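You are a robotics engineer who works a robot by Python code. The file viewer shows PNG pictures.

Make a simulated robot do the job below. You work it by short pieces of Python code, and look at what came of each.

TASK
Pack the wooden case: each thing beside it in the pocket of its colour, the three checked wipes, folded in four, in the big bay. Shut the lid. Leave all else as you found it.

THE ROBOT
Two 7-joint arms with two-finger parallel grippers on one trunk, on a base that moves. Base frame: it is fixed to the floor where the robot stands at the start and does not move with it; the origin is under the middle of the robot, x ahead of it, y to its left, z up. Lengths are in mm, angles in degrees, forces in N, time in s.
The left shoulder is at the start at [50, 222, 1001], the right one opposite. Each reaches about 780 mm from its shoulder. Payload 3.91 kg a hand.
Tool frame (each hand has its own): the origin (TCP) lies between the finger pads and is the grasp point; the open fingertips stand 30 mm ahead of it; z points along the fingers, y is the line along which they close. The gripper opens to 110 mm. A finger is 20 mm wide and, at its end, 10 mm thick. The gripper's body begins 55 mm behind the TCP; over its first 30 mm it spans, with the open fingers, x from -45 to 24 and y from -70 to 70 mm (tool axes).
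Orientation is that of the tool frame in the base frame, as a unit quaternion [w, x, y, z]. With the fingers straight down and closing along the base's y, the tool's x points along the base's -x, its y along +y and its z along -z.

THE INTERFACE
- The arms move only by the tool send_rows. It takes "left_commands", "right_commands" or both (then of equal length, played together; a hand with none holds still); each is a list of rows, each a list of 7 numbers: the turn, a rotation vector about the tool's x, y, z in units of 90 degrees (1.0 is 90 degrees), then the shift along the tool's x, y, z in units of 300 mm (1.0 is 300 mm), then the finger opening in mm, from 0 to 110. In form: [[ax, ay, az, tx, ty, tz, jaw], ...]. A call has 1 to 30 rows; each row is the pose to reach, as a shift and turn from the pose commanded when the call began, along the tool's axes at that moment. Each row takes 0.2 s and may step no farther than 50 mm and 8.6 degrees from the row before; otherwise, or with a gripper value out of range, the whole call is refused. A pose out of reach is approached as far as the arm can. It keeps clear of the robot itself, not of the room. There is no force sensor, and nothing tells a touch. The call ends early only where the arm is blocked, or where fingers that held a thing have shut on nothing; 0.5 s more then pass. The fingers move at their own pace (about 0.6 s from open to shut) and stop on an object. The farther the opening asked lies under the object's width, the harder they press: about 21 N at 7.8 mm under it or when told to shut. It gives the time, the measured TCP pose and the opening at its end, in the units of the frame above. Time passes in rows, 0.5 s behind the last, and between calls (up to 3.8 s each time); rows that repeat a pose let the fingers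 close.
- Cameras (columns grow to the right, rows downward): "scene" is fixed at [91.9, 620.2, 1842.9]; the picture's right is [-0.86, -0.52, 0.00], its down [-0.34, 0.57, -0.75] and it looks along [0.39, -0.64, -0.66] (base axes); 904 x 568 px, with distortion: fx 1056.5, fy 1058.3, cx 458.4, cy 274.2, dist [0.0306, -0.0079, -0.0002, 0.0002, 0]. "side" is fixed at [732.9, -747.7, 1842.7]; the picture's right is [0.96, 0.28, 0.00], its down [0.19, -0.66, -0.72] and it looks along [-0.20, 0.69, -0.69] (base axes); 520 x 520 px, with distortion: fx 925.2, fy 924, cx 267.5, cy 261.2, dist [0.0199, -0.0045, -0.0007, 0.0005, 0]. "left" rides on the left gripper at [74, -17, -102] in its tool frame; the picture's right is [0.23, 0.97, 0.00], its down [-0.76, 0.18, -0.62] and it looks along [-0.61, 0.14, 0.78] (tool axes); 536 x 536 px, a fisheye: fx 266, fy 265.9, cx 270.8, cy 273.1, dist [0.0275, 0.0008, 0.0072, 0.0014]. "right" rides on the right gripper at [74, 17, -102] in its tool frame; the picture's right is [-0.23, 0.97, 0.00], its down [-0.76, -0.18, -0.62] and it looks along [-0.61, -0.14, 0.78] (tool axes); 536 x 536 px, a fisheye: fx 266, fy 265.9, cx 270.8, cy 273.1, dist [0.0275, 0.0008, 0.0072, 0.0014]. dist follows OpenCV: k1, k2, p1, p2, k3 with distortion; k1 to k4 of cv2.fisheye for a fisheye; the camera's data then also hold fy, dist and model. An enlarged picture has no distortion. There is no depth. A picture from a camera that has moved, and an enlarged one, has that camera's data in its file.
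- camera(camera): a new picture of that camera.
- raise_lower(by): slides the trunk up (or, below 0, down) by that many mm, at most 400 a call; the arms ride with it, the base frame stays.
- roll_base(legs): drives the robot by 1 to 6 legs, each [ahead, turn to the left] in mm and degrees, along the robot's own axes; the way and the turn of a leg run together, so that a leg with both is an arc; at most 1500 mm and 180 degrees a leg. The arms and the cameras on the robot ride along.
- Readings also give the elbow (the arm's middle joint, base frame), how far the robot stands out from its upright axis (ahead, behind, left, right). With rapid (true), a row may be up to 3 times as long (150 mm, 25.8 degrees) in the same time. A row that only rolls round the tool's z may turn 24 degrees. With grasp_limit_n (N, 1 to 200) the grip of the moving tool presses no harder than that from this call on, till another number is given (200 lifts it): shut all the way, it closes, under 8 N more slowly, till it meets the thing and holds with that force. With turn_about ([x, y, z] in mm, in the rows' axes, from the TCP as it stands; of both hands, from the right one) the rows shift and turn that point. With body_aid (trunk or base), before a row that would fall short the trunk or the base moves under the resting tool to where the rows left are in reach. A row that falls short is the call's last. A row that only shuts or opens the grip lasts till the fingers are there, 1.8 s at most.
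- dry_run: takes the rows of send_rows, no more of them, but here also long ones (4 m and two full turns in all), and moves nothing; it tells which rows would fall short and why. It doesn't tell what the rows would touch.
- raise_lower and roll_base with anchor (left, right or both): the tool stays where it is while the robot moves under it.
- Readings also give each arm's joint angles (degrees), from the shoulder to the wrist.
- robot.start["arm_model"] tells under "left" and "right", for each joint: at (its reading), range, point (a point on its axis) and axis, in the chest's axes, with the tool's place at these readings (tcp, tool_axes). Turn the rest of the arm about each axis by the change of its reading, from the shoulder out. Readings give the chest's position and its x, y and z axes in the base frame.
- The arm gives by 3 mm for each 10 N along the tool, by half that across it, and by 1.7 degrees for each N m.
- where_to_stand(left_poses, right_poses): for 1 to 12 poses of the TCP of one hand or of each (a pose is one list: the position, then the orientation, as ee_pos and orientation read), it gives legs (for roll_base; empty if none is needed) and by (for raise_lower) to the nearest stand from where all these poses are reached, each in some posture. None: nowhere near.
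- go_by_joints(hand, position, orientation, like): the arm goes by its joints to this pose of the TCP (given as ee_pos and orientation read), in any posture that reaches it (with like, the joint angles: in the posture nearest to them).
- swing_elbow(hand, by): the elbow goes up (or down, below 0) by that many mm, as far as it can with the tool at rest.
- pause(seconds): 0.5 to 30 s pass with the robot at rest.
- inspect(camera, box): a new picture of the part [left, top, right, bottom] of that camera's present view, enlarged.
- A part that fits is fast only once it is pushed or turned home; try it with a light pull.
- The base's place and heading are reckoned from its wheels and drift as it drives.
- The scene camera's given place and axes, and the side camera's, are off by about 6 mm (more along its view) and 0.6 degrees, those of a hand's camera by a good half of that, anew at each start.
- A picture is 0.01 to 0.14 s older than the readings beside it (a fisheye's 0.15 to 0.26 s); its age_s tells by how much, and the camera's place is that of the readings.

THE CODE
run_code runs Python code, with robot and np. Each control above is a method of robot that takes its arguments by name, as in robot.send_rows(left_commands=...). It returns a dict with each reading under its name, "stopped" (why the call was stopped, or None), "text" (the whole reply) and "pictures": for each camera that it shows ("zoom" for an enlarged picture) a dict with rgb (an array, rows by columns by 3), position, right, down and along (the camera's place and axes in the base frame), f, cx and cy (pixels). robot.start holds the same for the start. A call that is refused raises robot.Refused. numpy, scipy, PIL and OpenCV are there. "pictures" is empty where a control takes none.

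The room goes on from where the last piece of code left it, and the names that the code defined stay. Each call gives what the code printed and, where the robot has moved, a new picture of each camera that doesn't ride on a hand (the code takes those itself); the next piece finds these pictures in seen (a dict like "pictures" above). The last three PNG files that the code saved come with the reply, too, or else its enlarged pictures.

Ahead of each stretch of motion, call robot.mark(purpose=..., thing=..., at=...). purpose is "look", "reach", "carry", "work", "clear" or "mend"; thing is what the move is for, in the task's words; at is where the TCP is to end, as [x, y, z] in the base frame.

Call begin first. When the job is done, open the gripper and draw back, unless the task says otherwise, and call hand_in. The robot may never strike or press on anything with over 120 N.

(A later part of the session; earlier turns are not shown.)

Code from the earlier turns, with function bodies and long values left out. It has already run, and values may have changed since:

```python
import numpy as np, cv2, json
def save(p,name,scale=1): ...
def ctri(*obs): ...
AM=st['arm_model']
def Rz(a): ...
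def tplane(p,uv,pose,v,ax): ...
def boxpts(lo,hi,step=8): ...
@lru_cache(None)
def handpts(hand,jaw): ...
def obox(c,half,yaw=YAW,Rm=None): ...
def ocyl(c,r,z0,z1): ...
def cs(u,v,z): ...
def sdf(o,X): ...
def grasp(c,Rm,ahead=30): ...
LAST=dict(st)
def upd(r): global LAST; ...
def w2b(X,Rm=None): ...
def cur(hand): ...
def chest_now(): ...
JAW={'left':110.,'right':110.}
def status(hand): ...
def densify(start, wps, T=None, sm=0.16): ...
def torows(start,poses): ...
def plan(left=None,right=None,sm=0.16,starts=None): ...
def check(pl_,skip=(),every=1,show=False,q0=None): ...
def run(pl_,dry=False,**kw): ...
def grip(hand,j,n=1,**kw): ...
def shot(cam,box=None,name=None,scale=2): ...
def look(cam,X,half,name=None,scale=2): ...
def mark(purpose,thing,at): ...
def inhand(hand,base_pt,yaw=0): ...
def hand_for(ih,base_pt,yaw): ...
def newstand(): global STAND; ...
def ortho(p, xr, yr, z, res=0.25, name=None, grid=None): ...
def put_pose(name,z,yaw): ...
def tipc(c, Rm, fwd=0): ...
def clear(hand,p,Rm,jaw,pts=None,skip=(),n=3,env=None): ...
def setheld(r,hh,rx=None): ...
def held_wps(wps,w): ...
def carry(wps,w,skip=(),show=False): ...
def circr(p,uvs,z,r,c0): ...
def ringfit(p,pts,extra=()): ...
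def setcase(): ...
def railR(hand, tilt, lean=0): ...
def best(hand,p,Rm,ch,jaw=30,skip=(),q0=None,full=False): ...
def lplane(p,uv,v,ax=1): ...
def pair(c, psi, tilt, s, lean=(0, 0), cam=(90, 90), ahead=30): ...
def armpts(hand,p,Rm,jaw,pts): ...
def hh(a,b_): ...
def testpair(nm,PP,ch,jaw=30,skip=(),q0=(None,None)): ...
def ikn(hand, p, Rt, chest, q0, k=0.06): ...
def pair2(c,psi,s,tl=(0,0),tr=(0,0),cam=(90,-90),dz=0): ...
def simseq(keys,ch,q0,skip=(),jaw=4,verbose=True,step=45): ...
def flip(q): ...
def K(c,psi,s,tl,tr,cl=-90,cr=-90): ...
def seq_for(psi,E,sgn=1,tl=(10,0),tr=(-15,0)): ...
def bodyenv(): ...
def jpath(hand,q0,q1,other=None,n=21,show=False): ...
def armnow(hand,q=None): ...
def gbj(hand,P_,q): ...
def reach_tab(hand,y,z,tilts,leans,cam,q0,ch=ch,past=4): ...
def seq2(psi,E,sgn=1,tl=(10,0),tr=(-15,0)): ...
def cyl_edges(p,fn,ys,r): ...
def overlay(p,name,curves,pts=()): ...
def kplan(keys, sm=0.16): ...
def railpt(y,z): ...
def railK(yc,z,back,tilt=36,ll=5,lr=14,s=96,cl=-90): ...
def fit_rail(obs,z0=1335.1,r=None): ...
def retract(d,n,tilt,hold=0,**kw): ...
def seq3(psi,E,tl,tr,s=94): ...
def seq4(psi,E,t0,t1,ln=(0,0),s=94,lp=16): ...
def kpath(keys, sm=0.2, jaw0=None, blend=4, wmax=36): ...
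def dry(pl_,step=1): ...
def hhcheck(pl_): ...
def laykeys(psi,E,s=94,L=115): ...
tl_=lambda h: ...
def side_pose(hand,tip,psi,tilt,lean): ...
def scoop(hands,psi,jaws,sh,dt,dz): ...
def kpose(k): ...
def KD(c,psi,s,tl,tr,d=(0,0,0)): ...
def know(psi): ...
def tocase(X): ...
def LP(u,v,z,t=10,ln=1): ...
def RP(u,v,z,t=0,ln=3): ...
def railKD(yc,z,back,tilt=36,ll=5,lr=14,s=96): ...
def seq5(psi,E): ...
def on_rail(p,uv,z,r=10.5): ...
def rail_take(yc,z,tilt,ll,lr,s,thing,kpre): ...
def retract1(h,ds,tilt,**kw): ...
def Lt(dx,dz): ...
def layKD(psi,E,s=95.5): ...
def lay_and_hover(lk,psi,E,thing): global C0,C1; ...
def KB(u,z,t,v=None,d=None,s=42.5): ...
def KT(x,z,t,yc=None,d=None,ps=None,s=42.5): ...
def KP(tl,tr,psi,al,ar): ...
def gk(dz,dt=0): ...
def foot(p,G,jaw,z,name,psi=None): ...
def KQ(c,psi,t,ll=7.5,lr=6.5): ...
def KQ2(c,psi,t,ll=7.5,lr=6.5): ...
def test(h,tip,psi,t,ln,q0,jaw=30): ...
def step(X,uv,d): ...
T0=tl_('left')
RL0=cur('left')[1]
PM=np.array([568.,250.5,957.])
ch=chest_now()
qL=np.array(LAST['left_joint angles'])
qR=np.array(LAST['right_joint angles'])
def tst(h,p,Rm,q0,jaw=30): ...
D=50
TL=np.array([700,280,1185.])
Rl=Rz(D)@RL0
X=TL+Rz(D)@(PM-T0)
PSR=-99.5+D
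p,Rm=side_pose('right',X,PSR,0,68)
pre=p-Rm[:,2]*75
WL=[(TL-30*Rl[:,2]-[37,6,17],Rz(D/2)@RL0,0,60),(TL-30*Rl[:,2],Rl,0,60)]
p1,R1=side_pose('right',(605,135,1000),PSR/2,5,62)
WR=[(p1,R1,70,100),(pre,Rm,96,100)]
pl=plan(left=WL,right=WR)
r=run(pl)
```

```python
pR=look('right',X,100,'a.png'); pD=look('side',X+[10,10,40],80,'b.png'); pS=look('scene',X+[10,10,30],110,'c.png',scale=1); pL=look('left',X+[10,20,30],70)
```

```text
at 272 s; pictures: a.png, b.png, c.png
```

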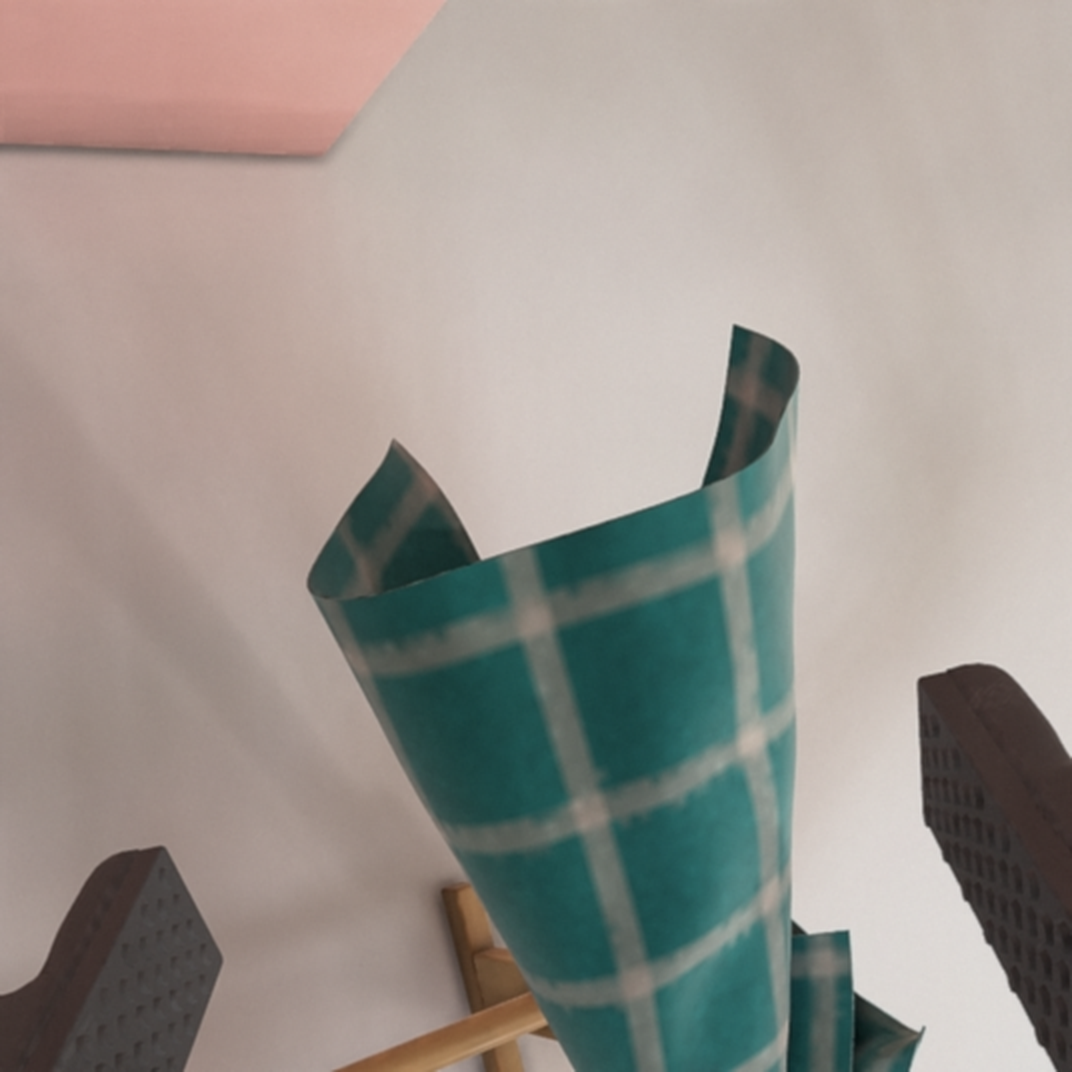

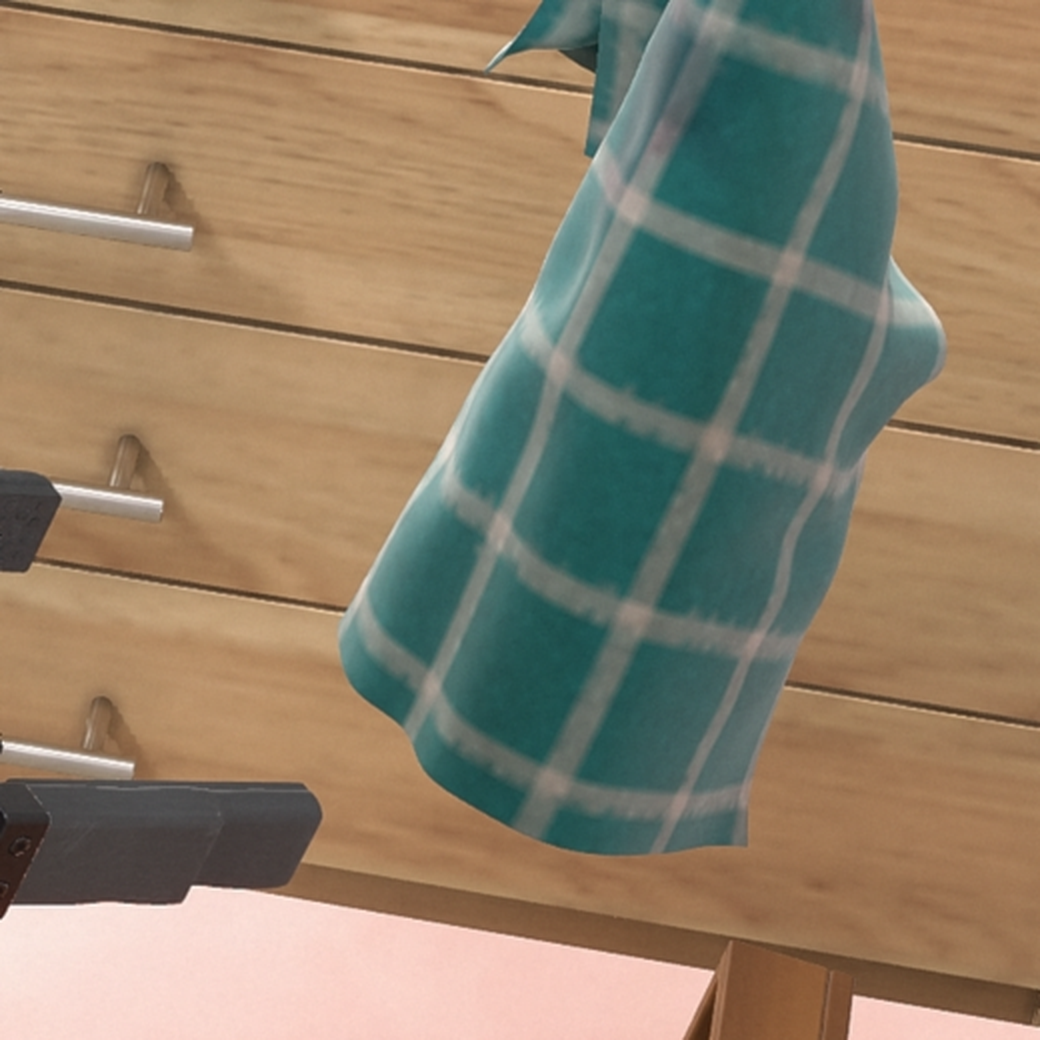

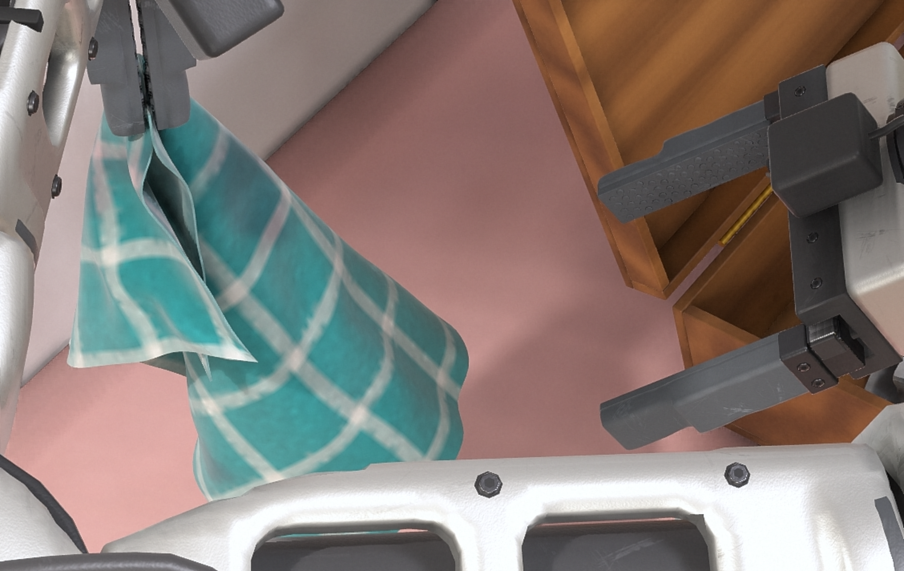

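```python
for nm,a_,b2 in (('4/7',(732,548),(430,690)),('4/6',(750,742),(500,533)),('4/5',(768,895),(556,365)),('3/7',(535,615),(555,785)),('3/6',(592,810),(632,615)),('3/5',(636,982),(714,442)),('2/7',(362,665),(680,803)),('C1',(393,440),(747,846))):
    print(nm,ctri((pR,a_),(pD,b2)))
for nm,a_,b2 in (('4/7',(732,548),(445,378)),('4/6',(750,742),(388,322)),('4/5',(768,895),(338,260)),('5/6',(793,712),(362,415)),('5/5',(790,870),(295,358))):
    print('scene',nm,ctri((pR,a_),(pS,b2)))
pR2=look('right',X,100,'a.png'); save(pL,'b.png',2); print(np.abs(pR2['rgb'].astype(int)-pR['rgb']).mean())
```

```text
4/7 (array([666.4, 251.5, 979.9]), [12.0, 12.0])
4/6 (array([ 675.6,  258.8, 1017.7]), [9.8, 9.8])
4/5 (array([ 682.5,  267.1, 1054.2]), [6.3, 6.3])
3/7 (array([698.2, 227.6, 982.5]), [12.4, 12.4])
3/6 (array([ 705.9,  236.9, 1024. ]), [12.3, 12.3])
3/5 (array([ 714.1,  244.7, 1066.5]), [12.8, 12.8])
2/7 (array([728.2, 210.2, 989.6]), [3.9, 3.9])
C1 (array([745.2, 243.7, 945.5]), [0.2, 0.2])
scene 4/7 (array([654.8, 237.8, 997.3]), [13.4, 13.4])
scene 4/6 (array([ 667.7,  246.8, 1031.5]), [13.7, 13.7])
scene 4/5 (array([ 677.9,  253.6, 1065.4]), [15.0, 15.0])
scene 5/6 (array([ 663.9,  267.9, 1021.4]), [2.6, 2.6])
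scene 5/5 (array([ 678.8,  276.2, 1055.6]), [1.7, 1.7])
3.857151973342244
at 272 s; pictures: a.png, b.png
```

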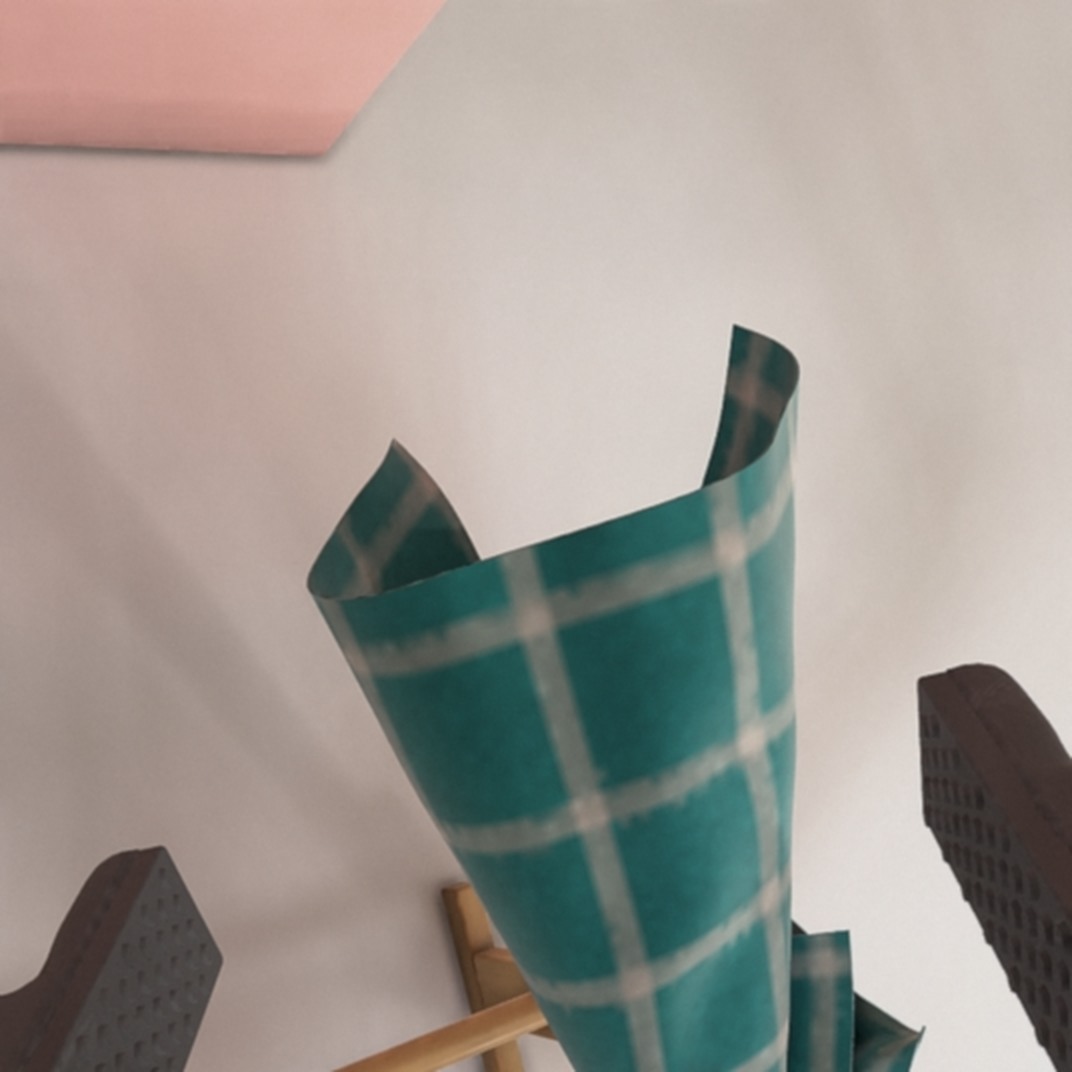

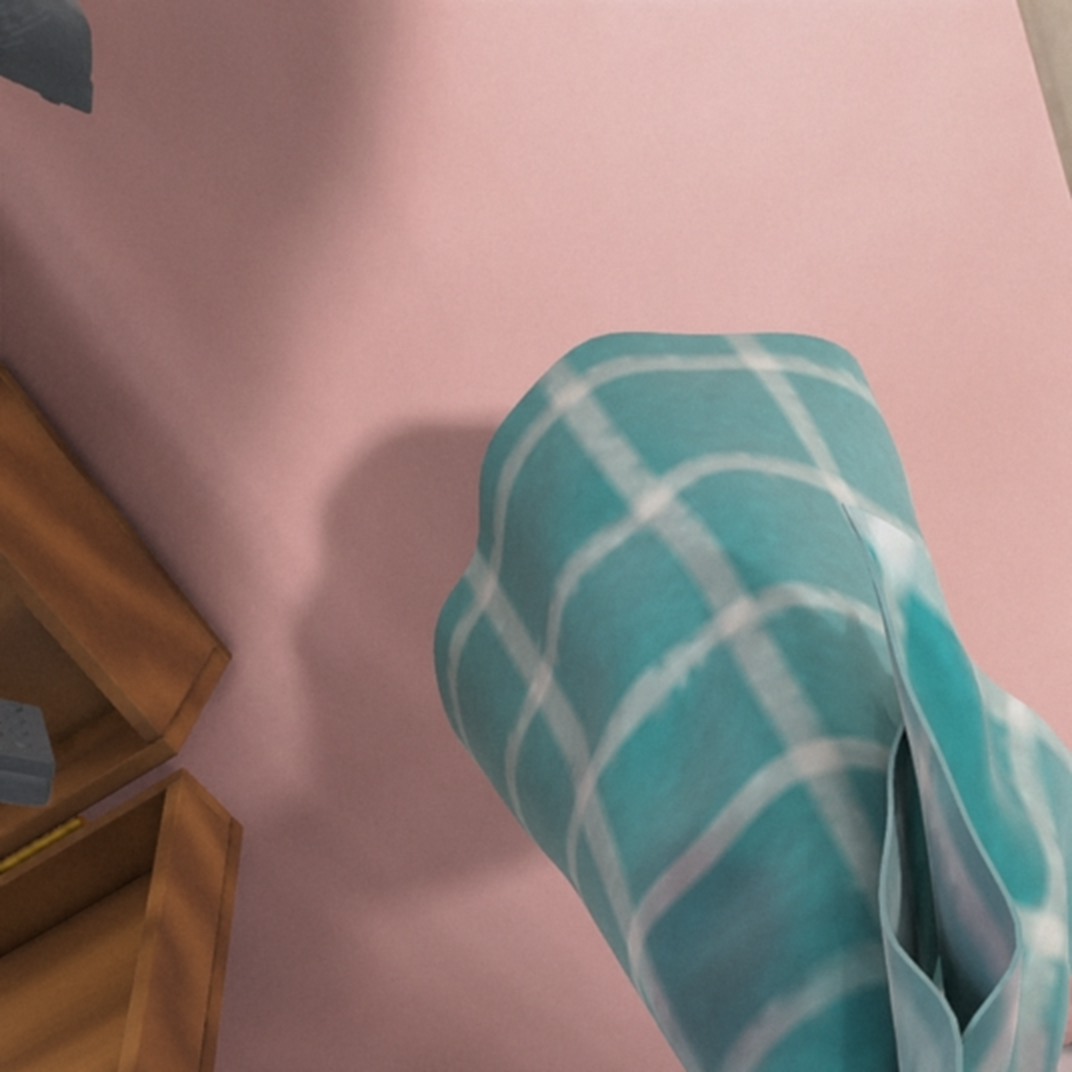

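```python
P7={}
for nm,a_,b2 in (('4/7',(535,615),(430,690)),('4/6',(592,810),(500,533)),('4/5',(636,982),(556,365)),('3/7',(362,665),(555,785)),('3/6',(452,835),(632,615)),('2/7',(368,568),(680,803)),('5/7',(732,548),(358,612)),('5/6',(750,742),(447,478))):
    P7[nm]=ctri((pR,a_),(pD,b2)); print(nm,P7[nm])
for nm,a_,b2 in (('4/7',(535,615),(445,378)),('4/6',(592,810),(388,322)),('4/5',(636,982),(338,260)),('5/6',(750,742),(362,415)),('5/5',(768,895),(295,358))):
    print('scene',nm,ctri((pR,a_),(pS,b2)))
for nm,a_,b2 in (('4/7',(535,615),(485,582)),('4/6',(592,810),(540,680)),('5/7',(732,548),(570,392)),('5/6',(750,742),(652,500)),('6/7',(793,430),(755,360))):
    print('left',nm,ctri((pR,a_),(pL,b2)))
```

```text
4/7 (array([673.9, 221.6, 992.2]), [0.3, 0.3])
4/6 (array([ 682.6,  231.5, 1029.7]), [0.4, 0.4])
4/5 (array([ 688.3,  238.7, 1069.2]), [1.3, 1.3])
3/7 (array([703.5, 200.2, 992.8]), [0.6, 0.6])
3/6 (array([ 712.1,  215.1, 1029.6]), [0.7, 0.7])
2/7 (array([729.6, 221.5, 973.7]), [0.6, 0.6])
5/7 (array([653.6, 249.8, 987.4]), [1.5, 1.5])
5/6 (array([ 666.9,  258.6, 1022. ]), [2.2, 2.2])
scene 4/7 (array([673.8, 222.7, 991. ]), [1.5, 1.5])
scene 4/6 (array([ 683.2,  232.6, 1029. ]), [0.9, 0.9])
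scene 4/5 (array([ 690. ,  239.7, 1068.3]), [0.9, 0.9])
scene 5/6 (array([ 667.7,  264.2, 1022.5]), [2.3, 2.3])
scene 5/5 (array([ 680.4,  273.9, 1057.8]), [1.9, 1.9])
left 4/7 (array([674.7, 222.1, 991.8]), [0.2, 0.2])
left 4/6 (array([ 683.6,  231.8, 1029.6]), [0.1, 0.1])
left 5/7 (array([655.8, 253.8, 988.2]), [0.1, 0.1])
left 5/6 (array([ 669.1,  263.6, 1023.8]), [0.4, 0.4])
left 6/7 (array([668.5, 286.5, 967.8]), [1.0, 1.0])
at 272 s; pictures: none, as the robot has not moved
```

```python
PSR=41.7-90; Xf=np.array([676.3,224.2,999.5]); p,Rm=side_pose('right',Xf,PSR,-2,70); zt=Rm[:,2]
print('closing axis',Rm[:,1].round(2),[((np.array(v)-Xf)@Rm).round(1) for v in ((703.5,200.2,992.8),(674.3,222,992),(655.8,253.8,988.2),(729.6,221.5,973.7),(668.5,286.5,967.8))])
W=[(p-zt*25,Rm,104,90),(p+zt*13,Rm,104,60)]
pl=plan(right=W,sm=0.12); check(pl); mark('mend','teal checked wipe',W[-1][0]); r=run(pl)
E0=look('right',Xf,100,'a.png')
```

```text
closing axis [-0.66  0.75  0.03] [array([  3.6, -36.2,   5.9]), array([ 8. , -0.6, -0.2]), array([10.3, 35.3,  8.4]), array([ 10. , -38.4,  44.1]), array([19.3, 50.6, 44.9])]
right 8 rows; worst [((75.2, 'fing', 'lidL'), 7), ((75.3, 'fing', 'lidL'), 6), ((76.1, 'fing', 'lidL'), 5)] end q [ 31.   9. -70. 110. -13. -56.  49.]
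right err [ 0.9 -0.3 -0. ] deg [ 0.1  0.1 -0.3]
right p [ 665.4  213.2 1005.3] tip [686.3 232.1 995. ] z [ 0.7   0.63 -0.34] y [-0.66  0.75  0.04] grip 103.0 q [30.7, 8.5, -70.6, 110.4, -13.0, -56.1, 49.1] elb [487.0, -177.0, 987.0] chest [269.0, 61.4, 1239.3] t 273.3
at 273 s; pictures: scene, side, a.png
```

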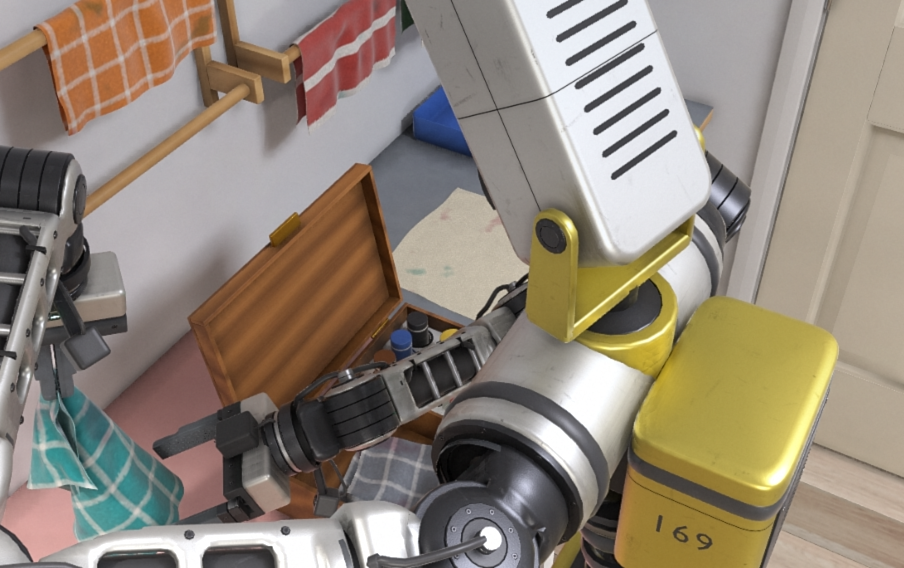

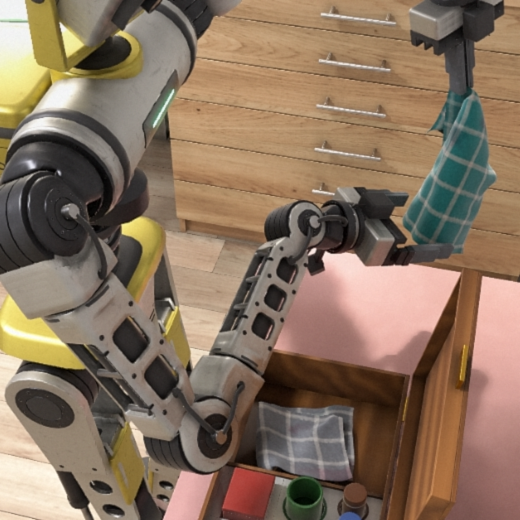

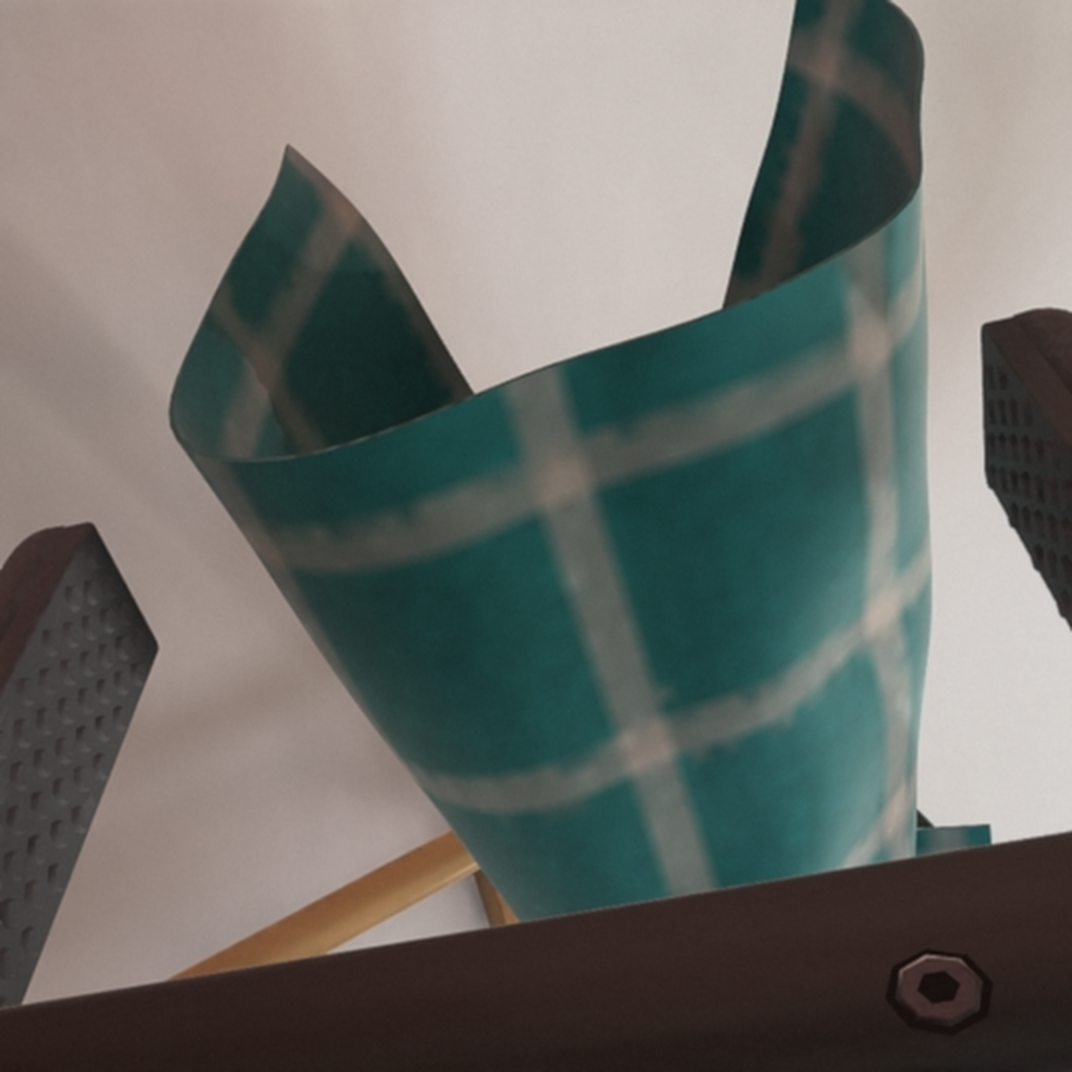

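```python
r=upd(robot.send_rows(right_commands=[[0,0,0,0,0,0,float(j)] for j in (90,78,67,56,46)])); JAW['right']=46; status('right')
E1=look('right',Xf,100,'a.png'); E2=look('left',Xf,60,'b.png')
```

```text
right p [ 664.9  212.8 1004.7] tip [685.8 231.6 994.4] z [ 0.7   0.63 -0.34] y [-0.66  0.75  0.04] grip 43.9 q [30.6, 8.6, -70.6, 110.4, -13.1, -56.1, 49.1] elb [486.0, -177.0, 987.0] chest [268.9, 61.4, 1239.3] t 275.3
at 276 s; pictures: scene, side, a.png, b.png
```

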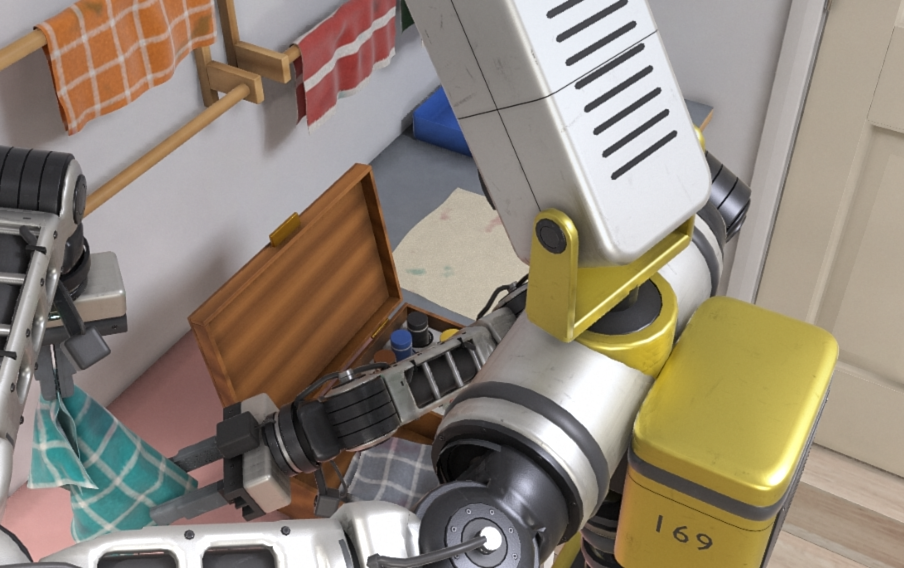

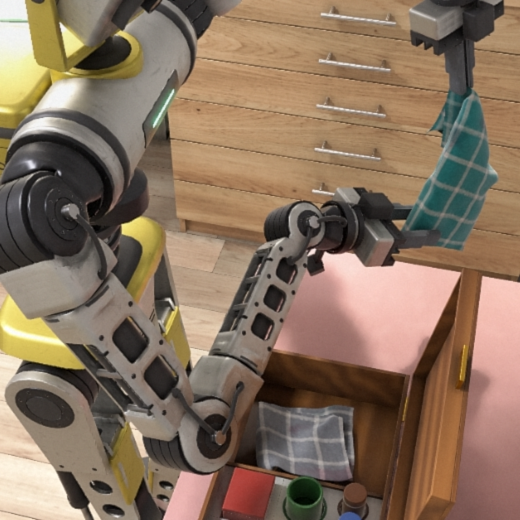

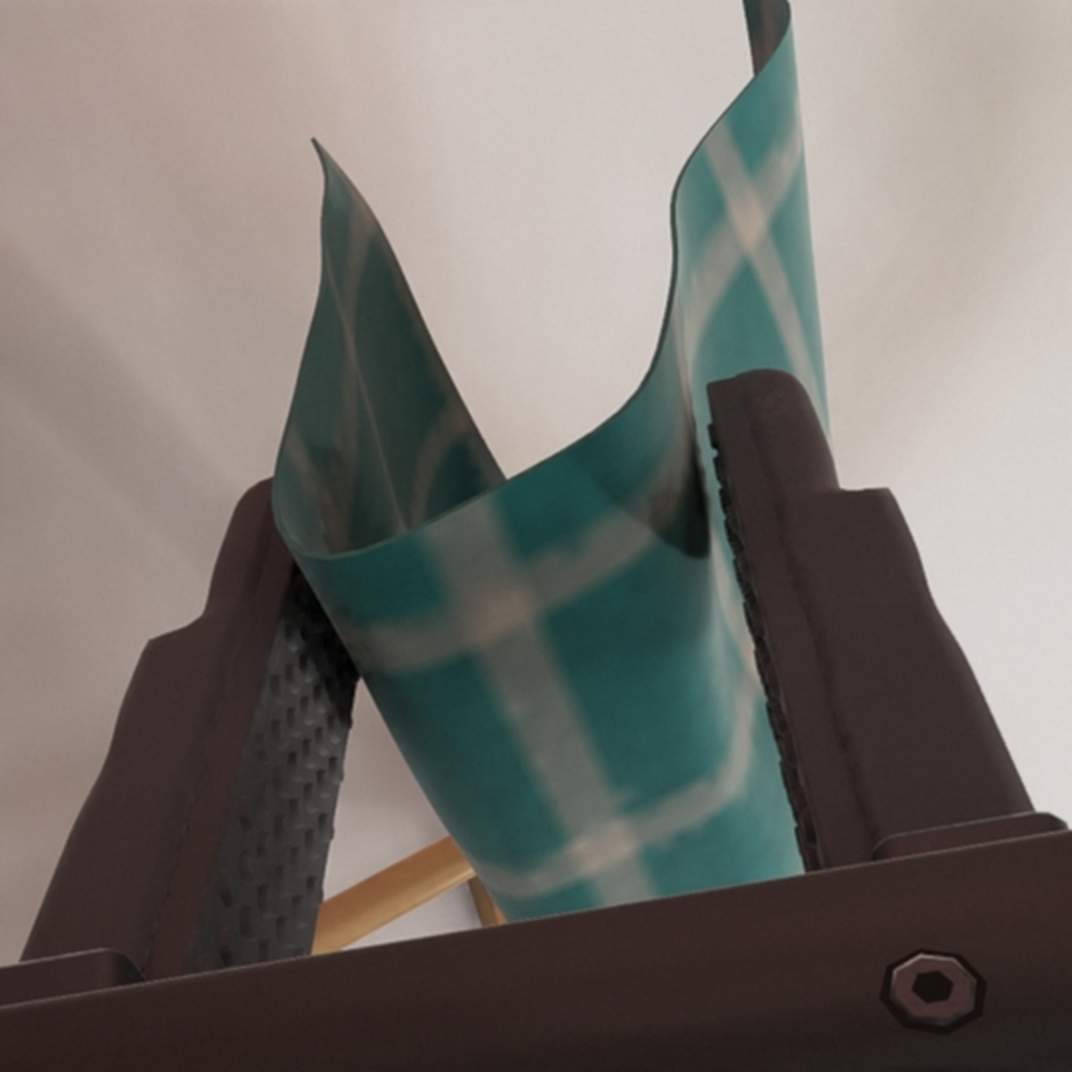

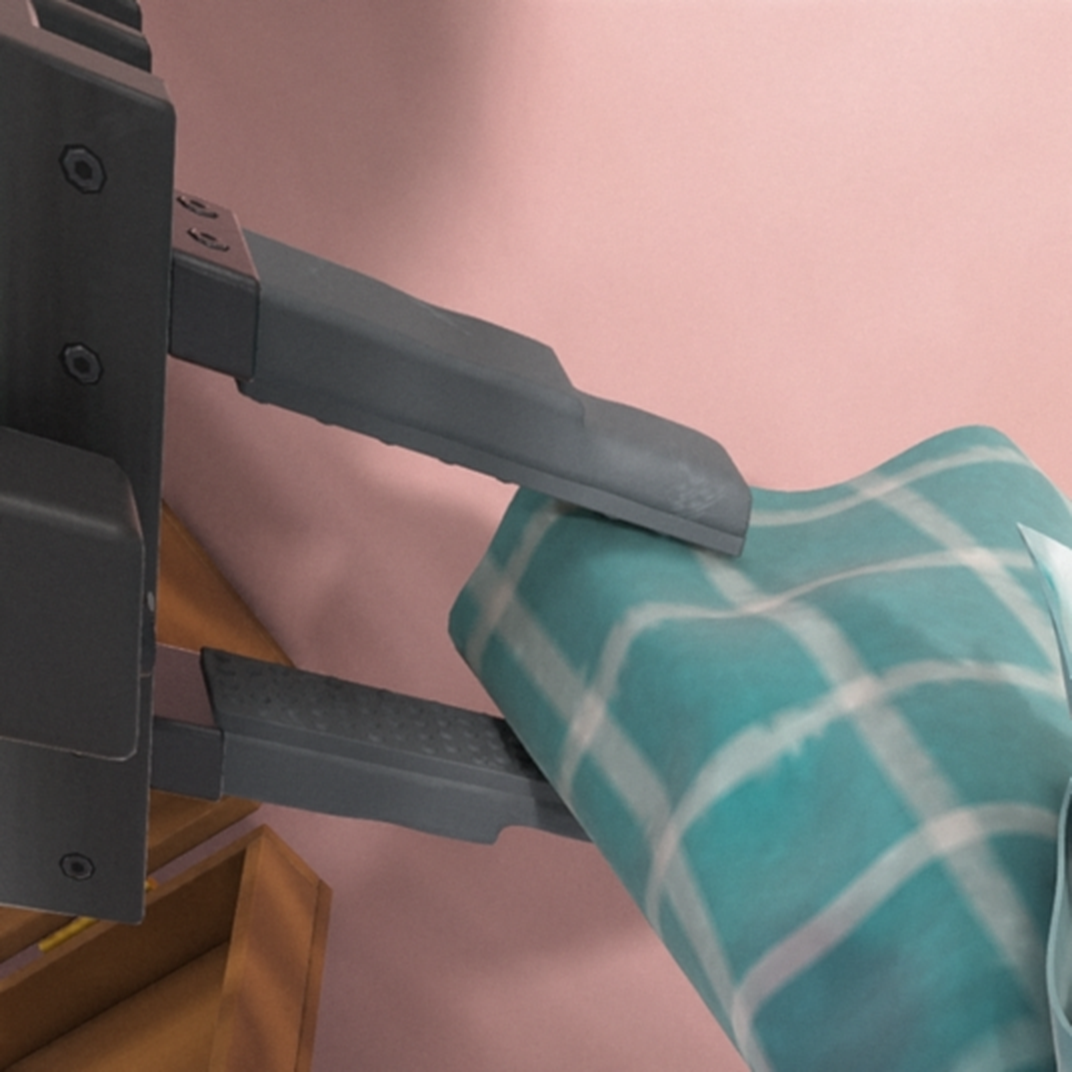

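```python
r=upd(robot.send_rows(right_commands=[[0,0,0,0,0,0,float(j)] for j in (36,26,16,0,0)])); JAW['right']=0; status('right')
E1=look('right',Xf,100,'a.png'); E2=look('left',Xf,60,'b.png'); E3=look('side',Xf,50,'c.png')
```

```text
right p [ 664.9  212.8 1004.8] tip [685.7 231.7 994.5] z [ 0.7   0.63 -0.34] y [-0.66  0.75  0.04] grip 2.3 q [30.6, 8.6, -70.6, 110.4, -13.1, -56.0, 49.1] elb [486.0, -177.0, 987.0] chest [268.9, 61.4, 1239.3] t 277.7
at 278 s; pictures: scene, side, a.png, b.png, c.png
```

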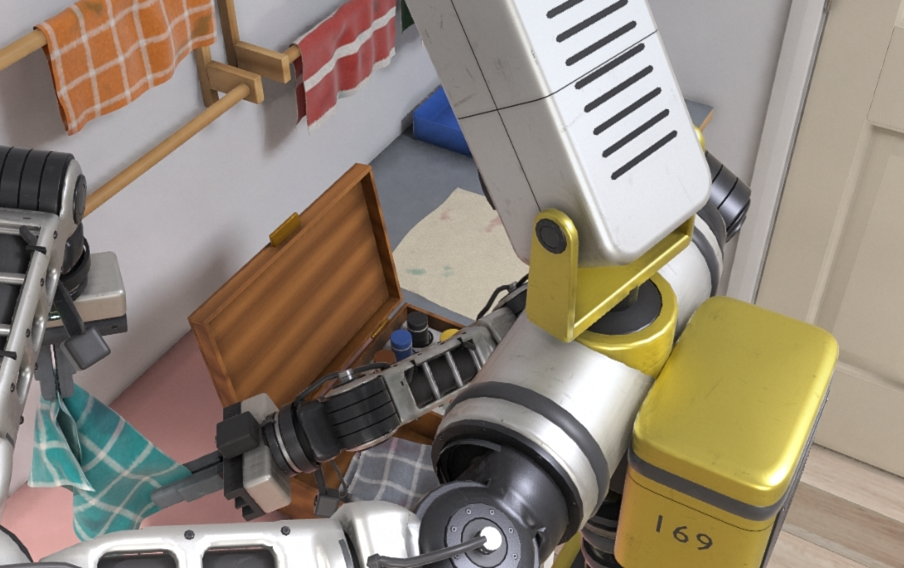

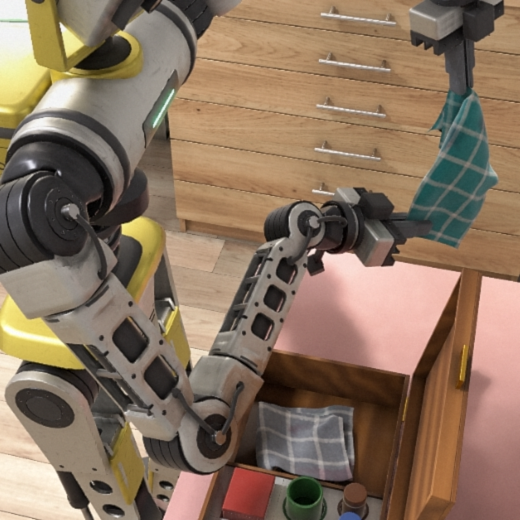

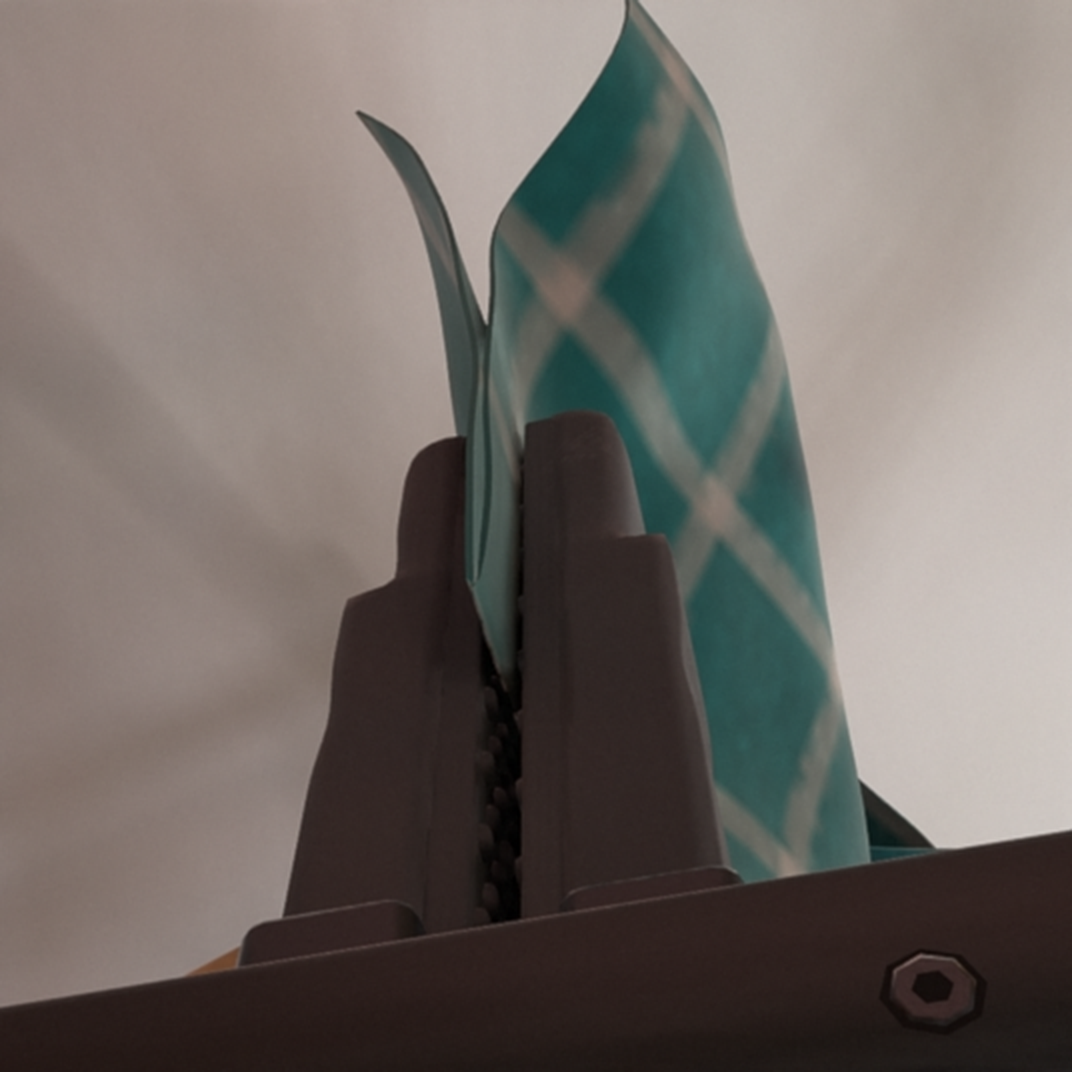

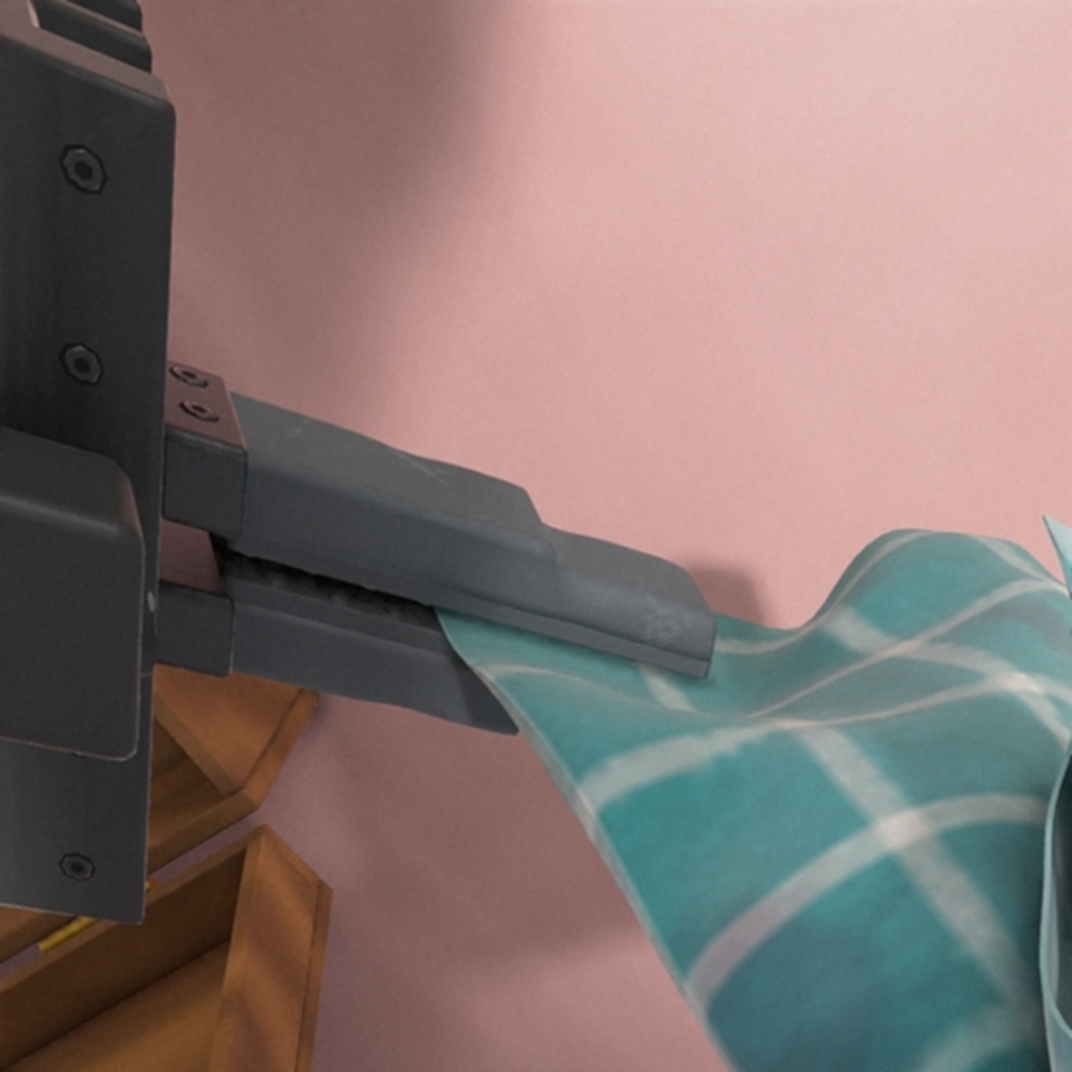

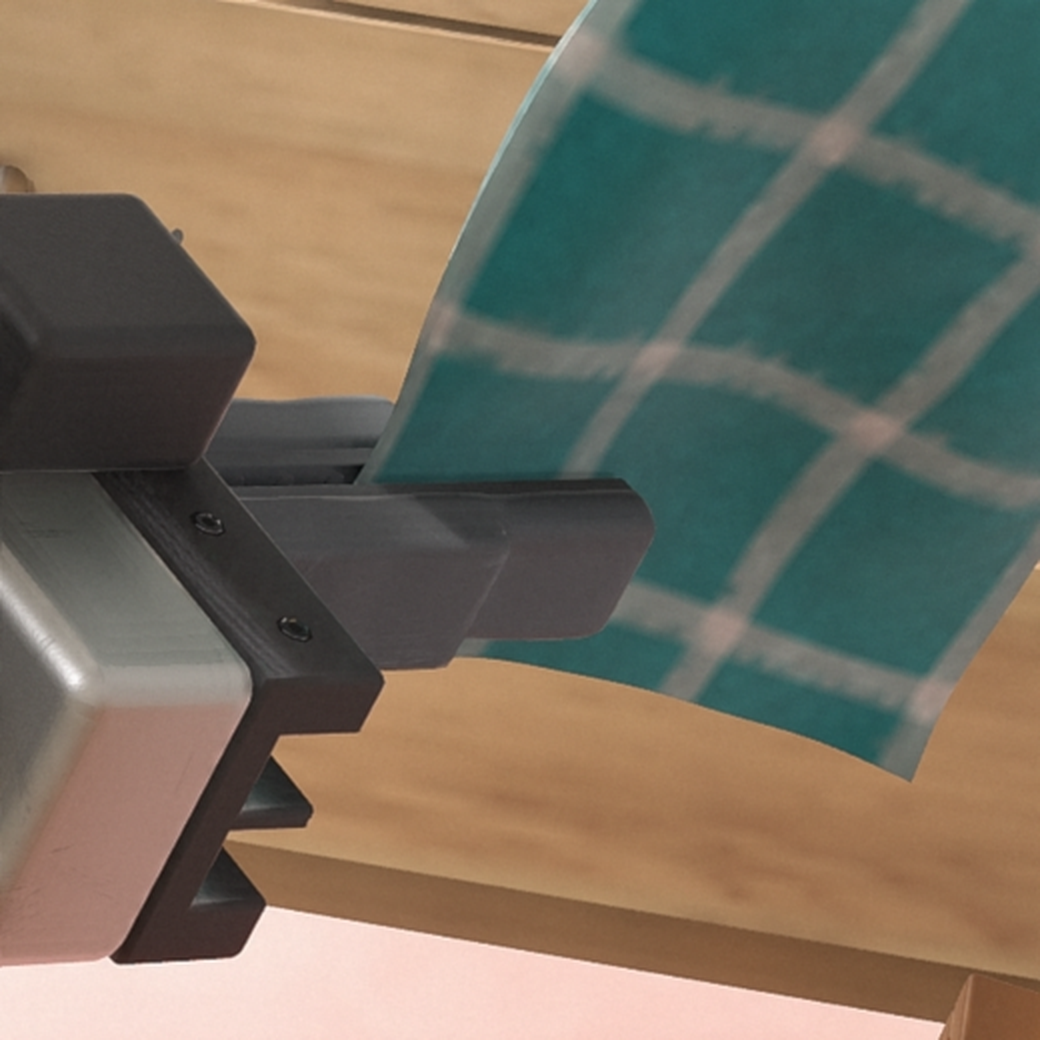

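```python
DL,DR=16,48
def tippose(h,tip,psi,t,ln): return side_pose(h,tip,psi,t,ln)
def apose(h,A,psi,t,ln):
    p,Rm=side_pose(h,A,psi,t,ln); return p+Rm[:,2]*(DL if h=='left' else DR),Rm
def laydeep(psi,E,s=105,L=130):
    a=Rz(psi)@[0,1,0]; b_=Rz(psi)@[-1,0,0]; C=np.array([*E,0.])+a*L; WL=[];WR=[]
    for (b,z),(db,dz),tl,tr,ps,v in (((80,975),(12,-29),-5,-22,4,170),((80,900),(13,-29),-10,-27,0,130),((50,875),(17,-27),-10,-25,0,110),((-20,808),(28,-15),-12,-22,0,110),((-46,785.5),(32,2.5),-12,-22,0,60)):
        a2=Rz(psi+ps)@[0,1,0]
        WL.append(side_pose('left',C+a2*s+b_*b+[0,0,z],psi+ps,tl,0)+(0,v)); WR.append(side_pose('right',C-a2*s+b_*(b+db)+[0,0,z+dz],psi+ps,tr,0)+(0,v))
    return WL,WR
def unit(v): v=np.array(v,float); return v/np.linalg.norm(v)
def trans(psi,E):
    WL,WR=laydeep(psi,E); Aend=WR[0][0]+WR[0][1][:,2]*(30-DR); A0=tl_('right')-cur('right')[1][:,2]*DR; TL_=[];TR_=[]
    for f,d,pl_,tl,ll,pr,tr,ln in ((0.15,(0.35,0.40,0.85),18,6,0,-50,-4,60),(0.4,(0.56,0.42,0.71),-18,2,-5,-54,-8,46),(0.65,(0.78,0.40,0.47),-48,-2,-5,-61,-14,28),(0.88,(0.92,0.33,0.18),-66,-4,-2,-68,-19,10)):
        A=A0+(Aend-A0)*f+[0,0,25*np.sin(np.pi*f)]; TR_.append(apose('right',A,pr,tr,ln)+(0,170)); TL_.append(apose('left',A+206*unit(d),pl_,tl,ll)+(0,170))
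    return TL_,TR_,WL,WR
for psi,E in ((-76,(560,218)),(-80,(550,222)),(-76,(535,215))):
    TL_,TR_,WL,WR=trans(psi,E); pl=plan(left=TL_+WL,right=TR_+WR); print(psi,E,len(pl[1]['left'])); hhcheck(pl)
    print('apex gaps',[round(np.linalg.norm(l[0]+l[1][:,2]*(30-DL)-r_[0]-r_[1][:,2]*(30-DR))) for l,r_ in zip(pl[1]['left'],pl[1]['right'])])
```

```text
-76 (560, 218) 32
hand-hand (np.float64(73.0), 30) margins {'left': (np.float64(17.0), 'j6', 4), 'right': (np.float64(2.0), 'j2', 16)} clear {'left': (10.7, 'cam', 'brk2', 18), 'right': (39.5, 'body', 'cL', 31)} end q {'left': array([  72.,    7., -113.,   41.,   88.,  -70., -128.]), 'right': array([ 32.,  -0., -67.,  80.,  42., -76.,  53.])}
apex gaps [209, 208, 207, 207, 206, 205, 205, 204, 205, 205, 204, 203, 203, 204, 203, 203, 205, 208, 209, 210, 210, 210, 210, 210, 210, 210, 211, 211, 212, 213, 213, 213]
-80 (550, 222) 32
hand-hand (np.float64(75.0), 31) margins {'left': (np.float64(17.0), 'j6', 4), 'right': (np.float64(1.0), 'j2', 17)} clear {'left': (13.6, 'cam', 'brk2', 18), 'right': (42.3, 'body', 'cL', 31)} end q {'left': array([  73.,    7., -114.,   47.,   87.,  -69., -127.]), 'right': array([ 30.,   0., -68.,  83.,  39., -76.,  58.])}
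apex gaps [209, 208, 207, 207, 206, 205, 205, 204, 205, 205, 204, 203, 203, 204, 203, 203, 205, 208, 209, 210, 210, 210, 210, 210, 210, 210, 211, 211, 212, 213, 213, 213]
-76 (535, 215) 32
hand-hand (np.float64(88.0), 30) margins {'left': (np.float64(17.0), 'j6', 4), 'right': (np.float64(2.0), 'j2', 16)} clear {'left': (35.3, 'cam', 'brk2', 18), 'right': (37.5, 'body', 'cL', 31)} end q {'left': array([  74.,   11., -114.,   53.,   86.,  -69., -120.]), 'right': array([ 29.,   1., -68.,  86.,  40., -77.,  55.])}
apex gaps [209, 208, 207, 207, 206, 205, 205, 204, 205, 205, 204, 203, 203, 204, 203, 203, 205, 208, 209, 210, 210, 210, 210, 210, 210, 210, 211, 211, 212, 213, 213, 213]
at 278 s; pictures: none, as the robot has not moved
```

```python
def laydeep(psi,E,s=105,L=130):
    a=Rz(psi)@[0,1,0]; b_=Rz(psi)@[-1,0,0]; C=np.array([*E,0.])+a*L; WL=[];WR=[]
    for (b,z),(db,dz),tl,tr,ps,v in (((74,945),(13,-29),-7,-27,3,170),((74,900),(14,-29),-10,-28,0,110),((48,875),(17,-27),-10,-26,0,110),((-20,808),(28,-15),-12,-22,0,110),((-46,785.5),(32,2.5),-12,-22,0,60)):
        a2=Rz(psi+ps)@[0,1,0]
        WL.append(side_pose('left',C+a2*s+b_*b+[0,0,z],psi+ps,tl,0)+(0,v)); WR.append(side_pose('right',C-a2*s+b_*(b+db)+[0,0,z+dz],psi+ps,tr,0)+(0,v))
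    return WL,WR
psiL,EL=-78,(535,212)
TL_,TR_,WL,WR=trans(psiL,EL); pl=plan(left=TL_+WL,right=TR_+WR); hhcheck(pl)
pl=plan(left=TL_+WL[:1],right=TR_+WR[:1]); hhcheck(pl); dry(pl)
```

```text
hand-hand (np.float64(86.0), 29) margins {'left': (np.float64(18.0), 'j6', 0), 'right': (np.float64(6.0), 'j2', 16)} clear {'left': (32.7, 'cam', 'brk2', 17), 'right': (34.0, 'body', 'cL', 30)} end q {'left': array([  74.,   10., -114.,   53.,   85.,  -69., -121.]), 'right': array([ 27.,   1., -66.,  87.,  37., -78.,  56.])}
hand-hand (np.float64(119.0), 19) margins {'left': (np.float64(18.0), 'j6', 0), 'right': (np.float64(6.0), 'j2', 16)} clear {'left': (32.4, 'cam', 'brk2', 17), 'right': (81.6, 'upper', 'cF', 0)} end q {'left': array([  94.,   42., -111.,   87.,   90.,  -78., -122.]), 'right': array([ 33., -16., -62.,  87.,  38., -91.,  61.])}
every row is in reach
at 278 s; pictures: scene, side
```

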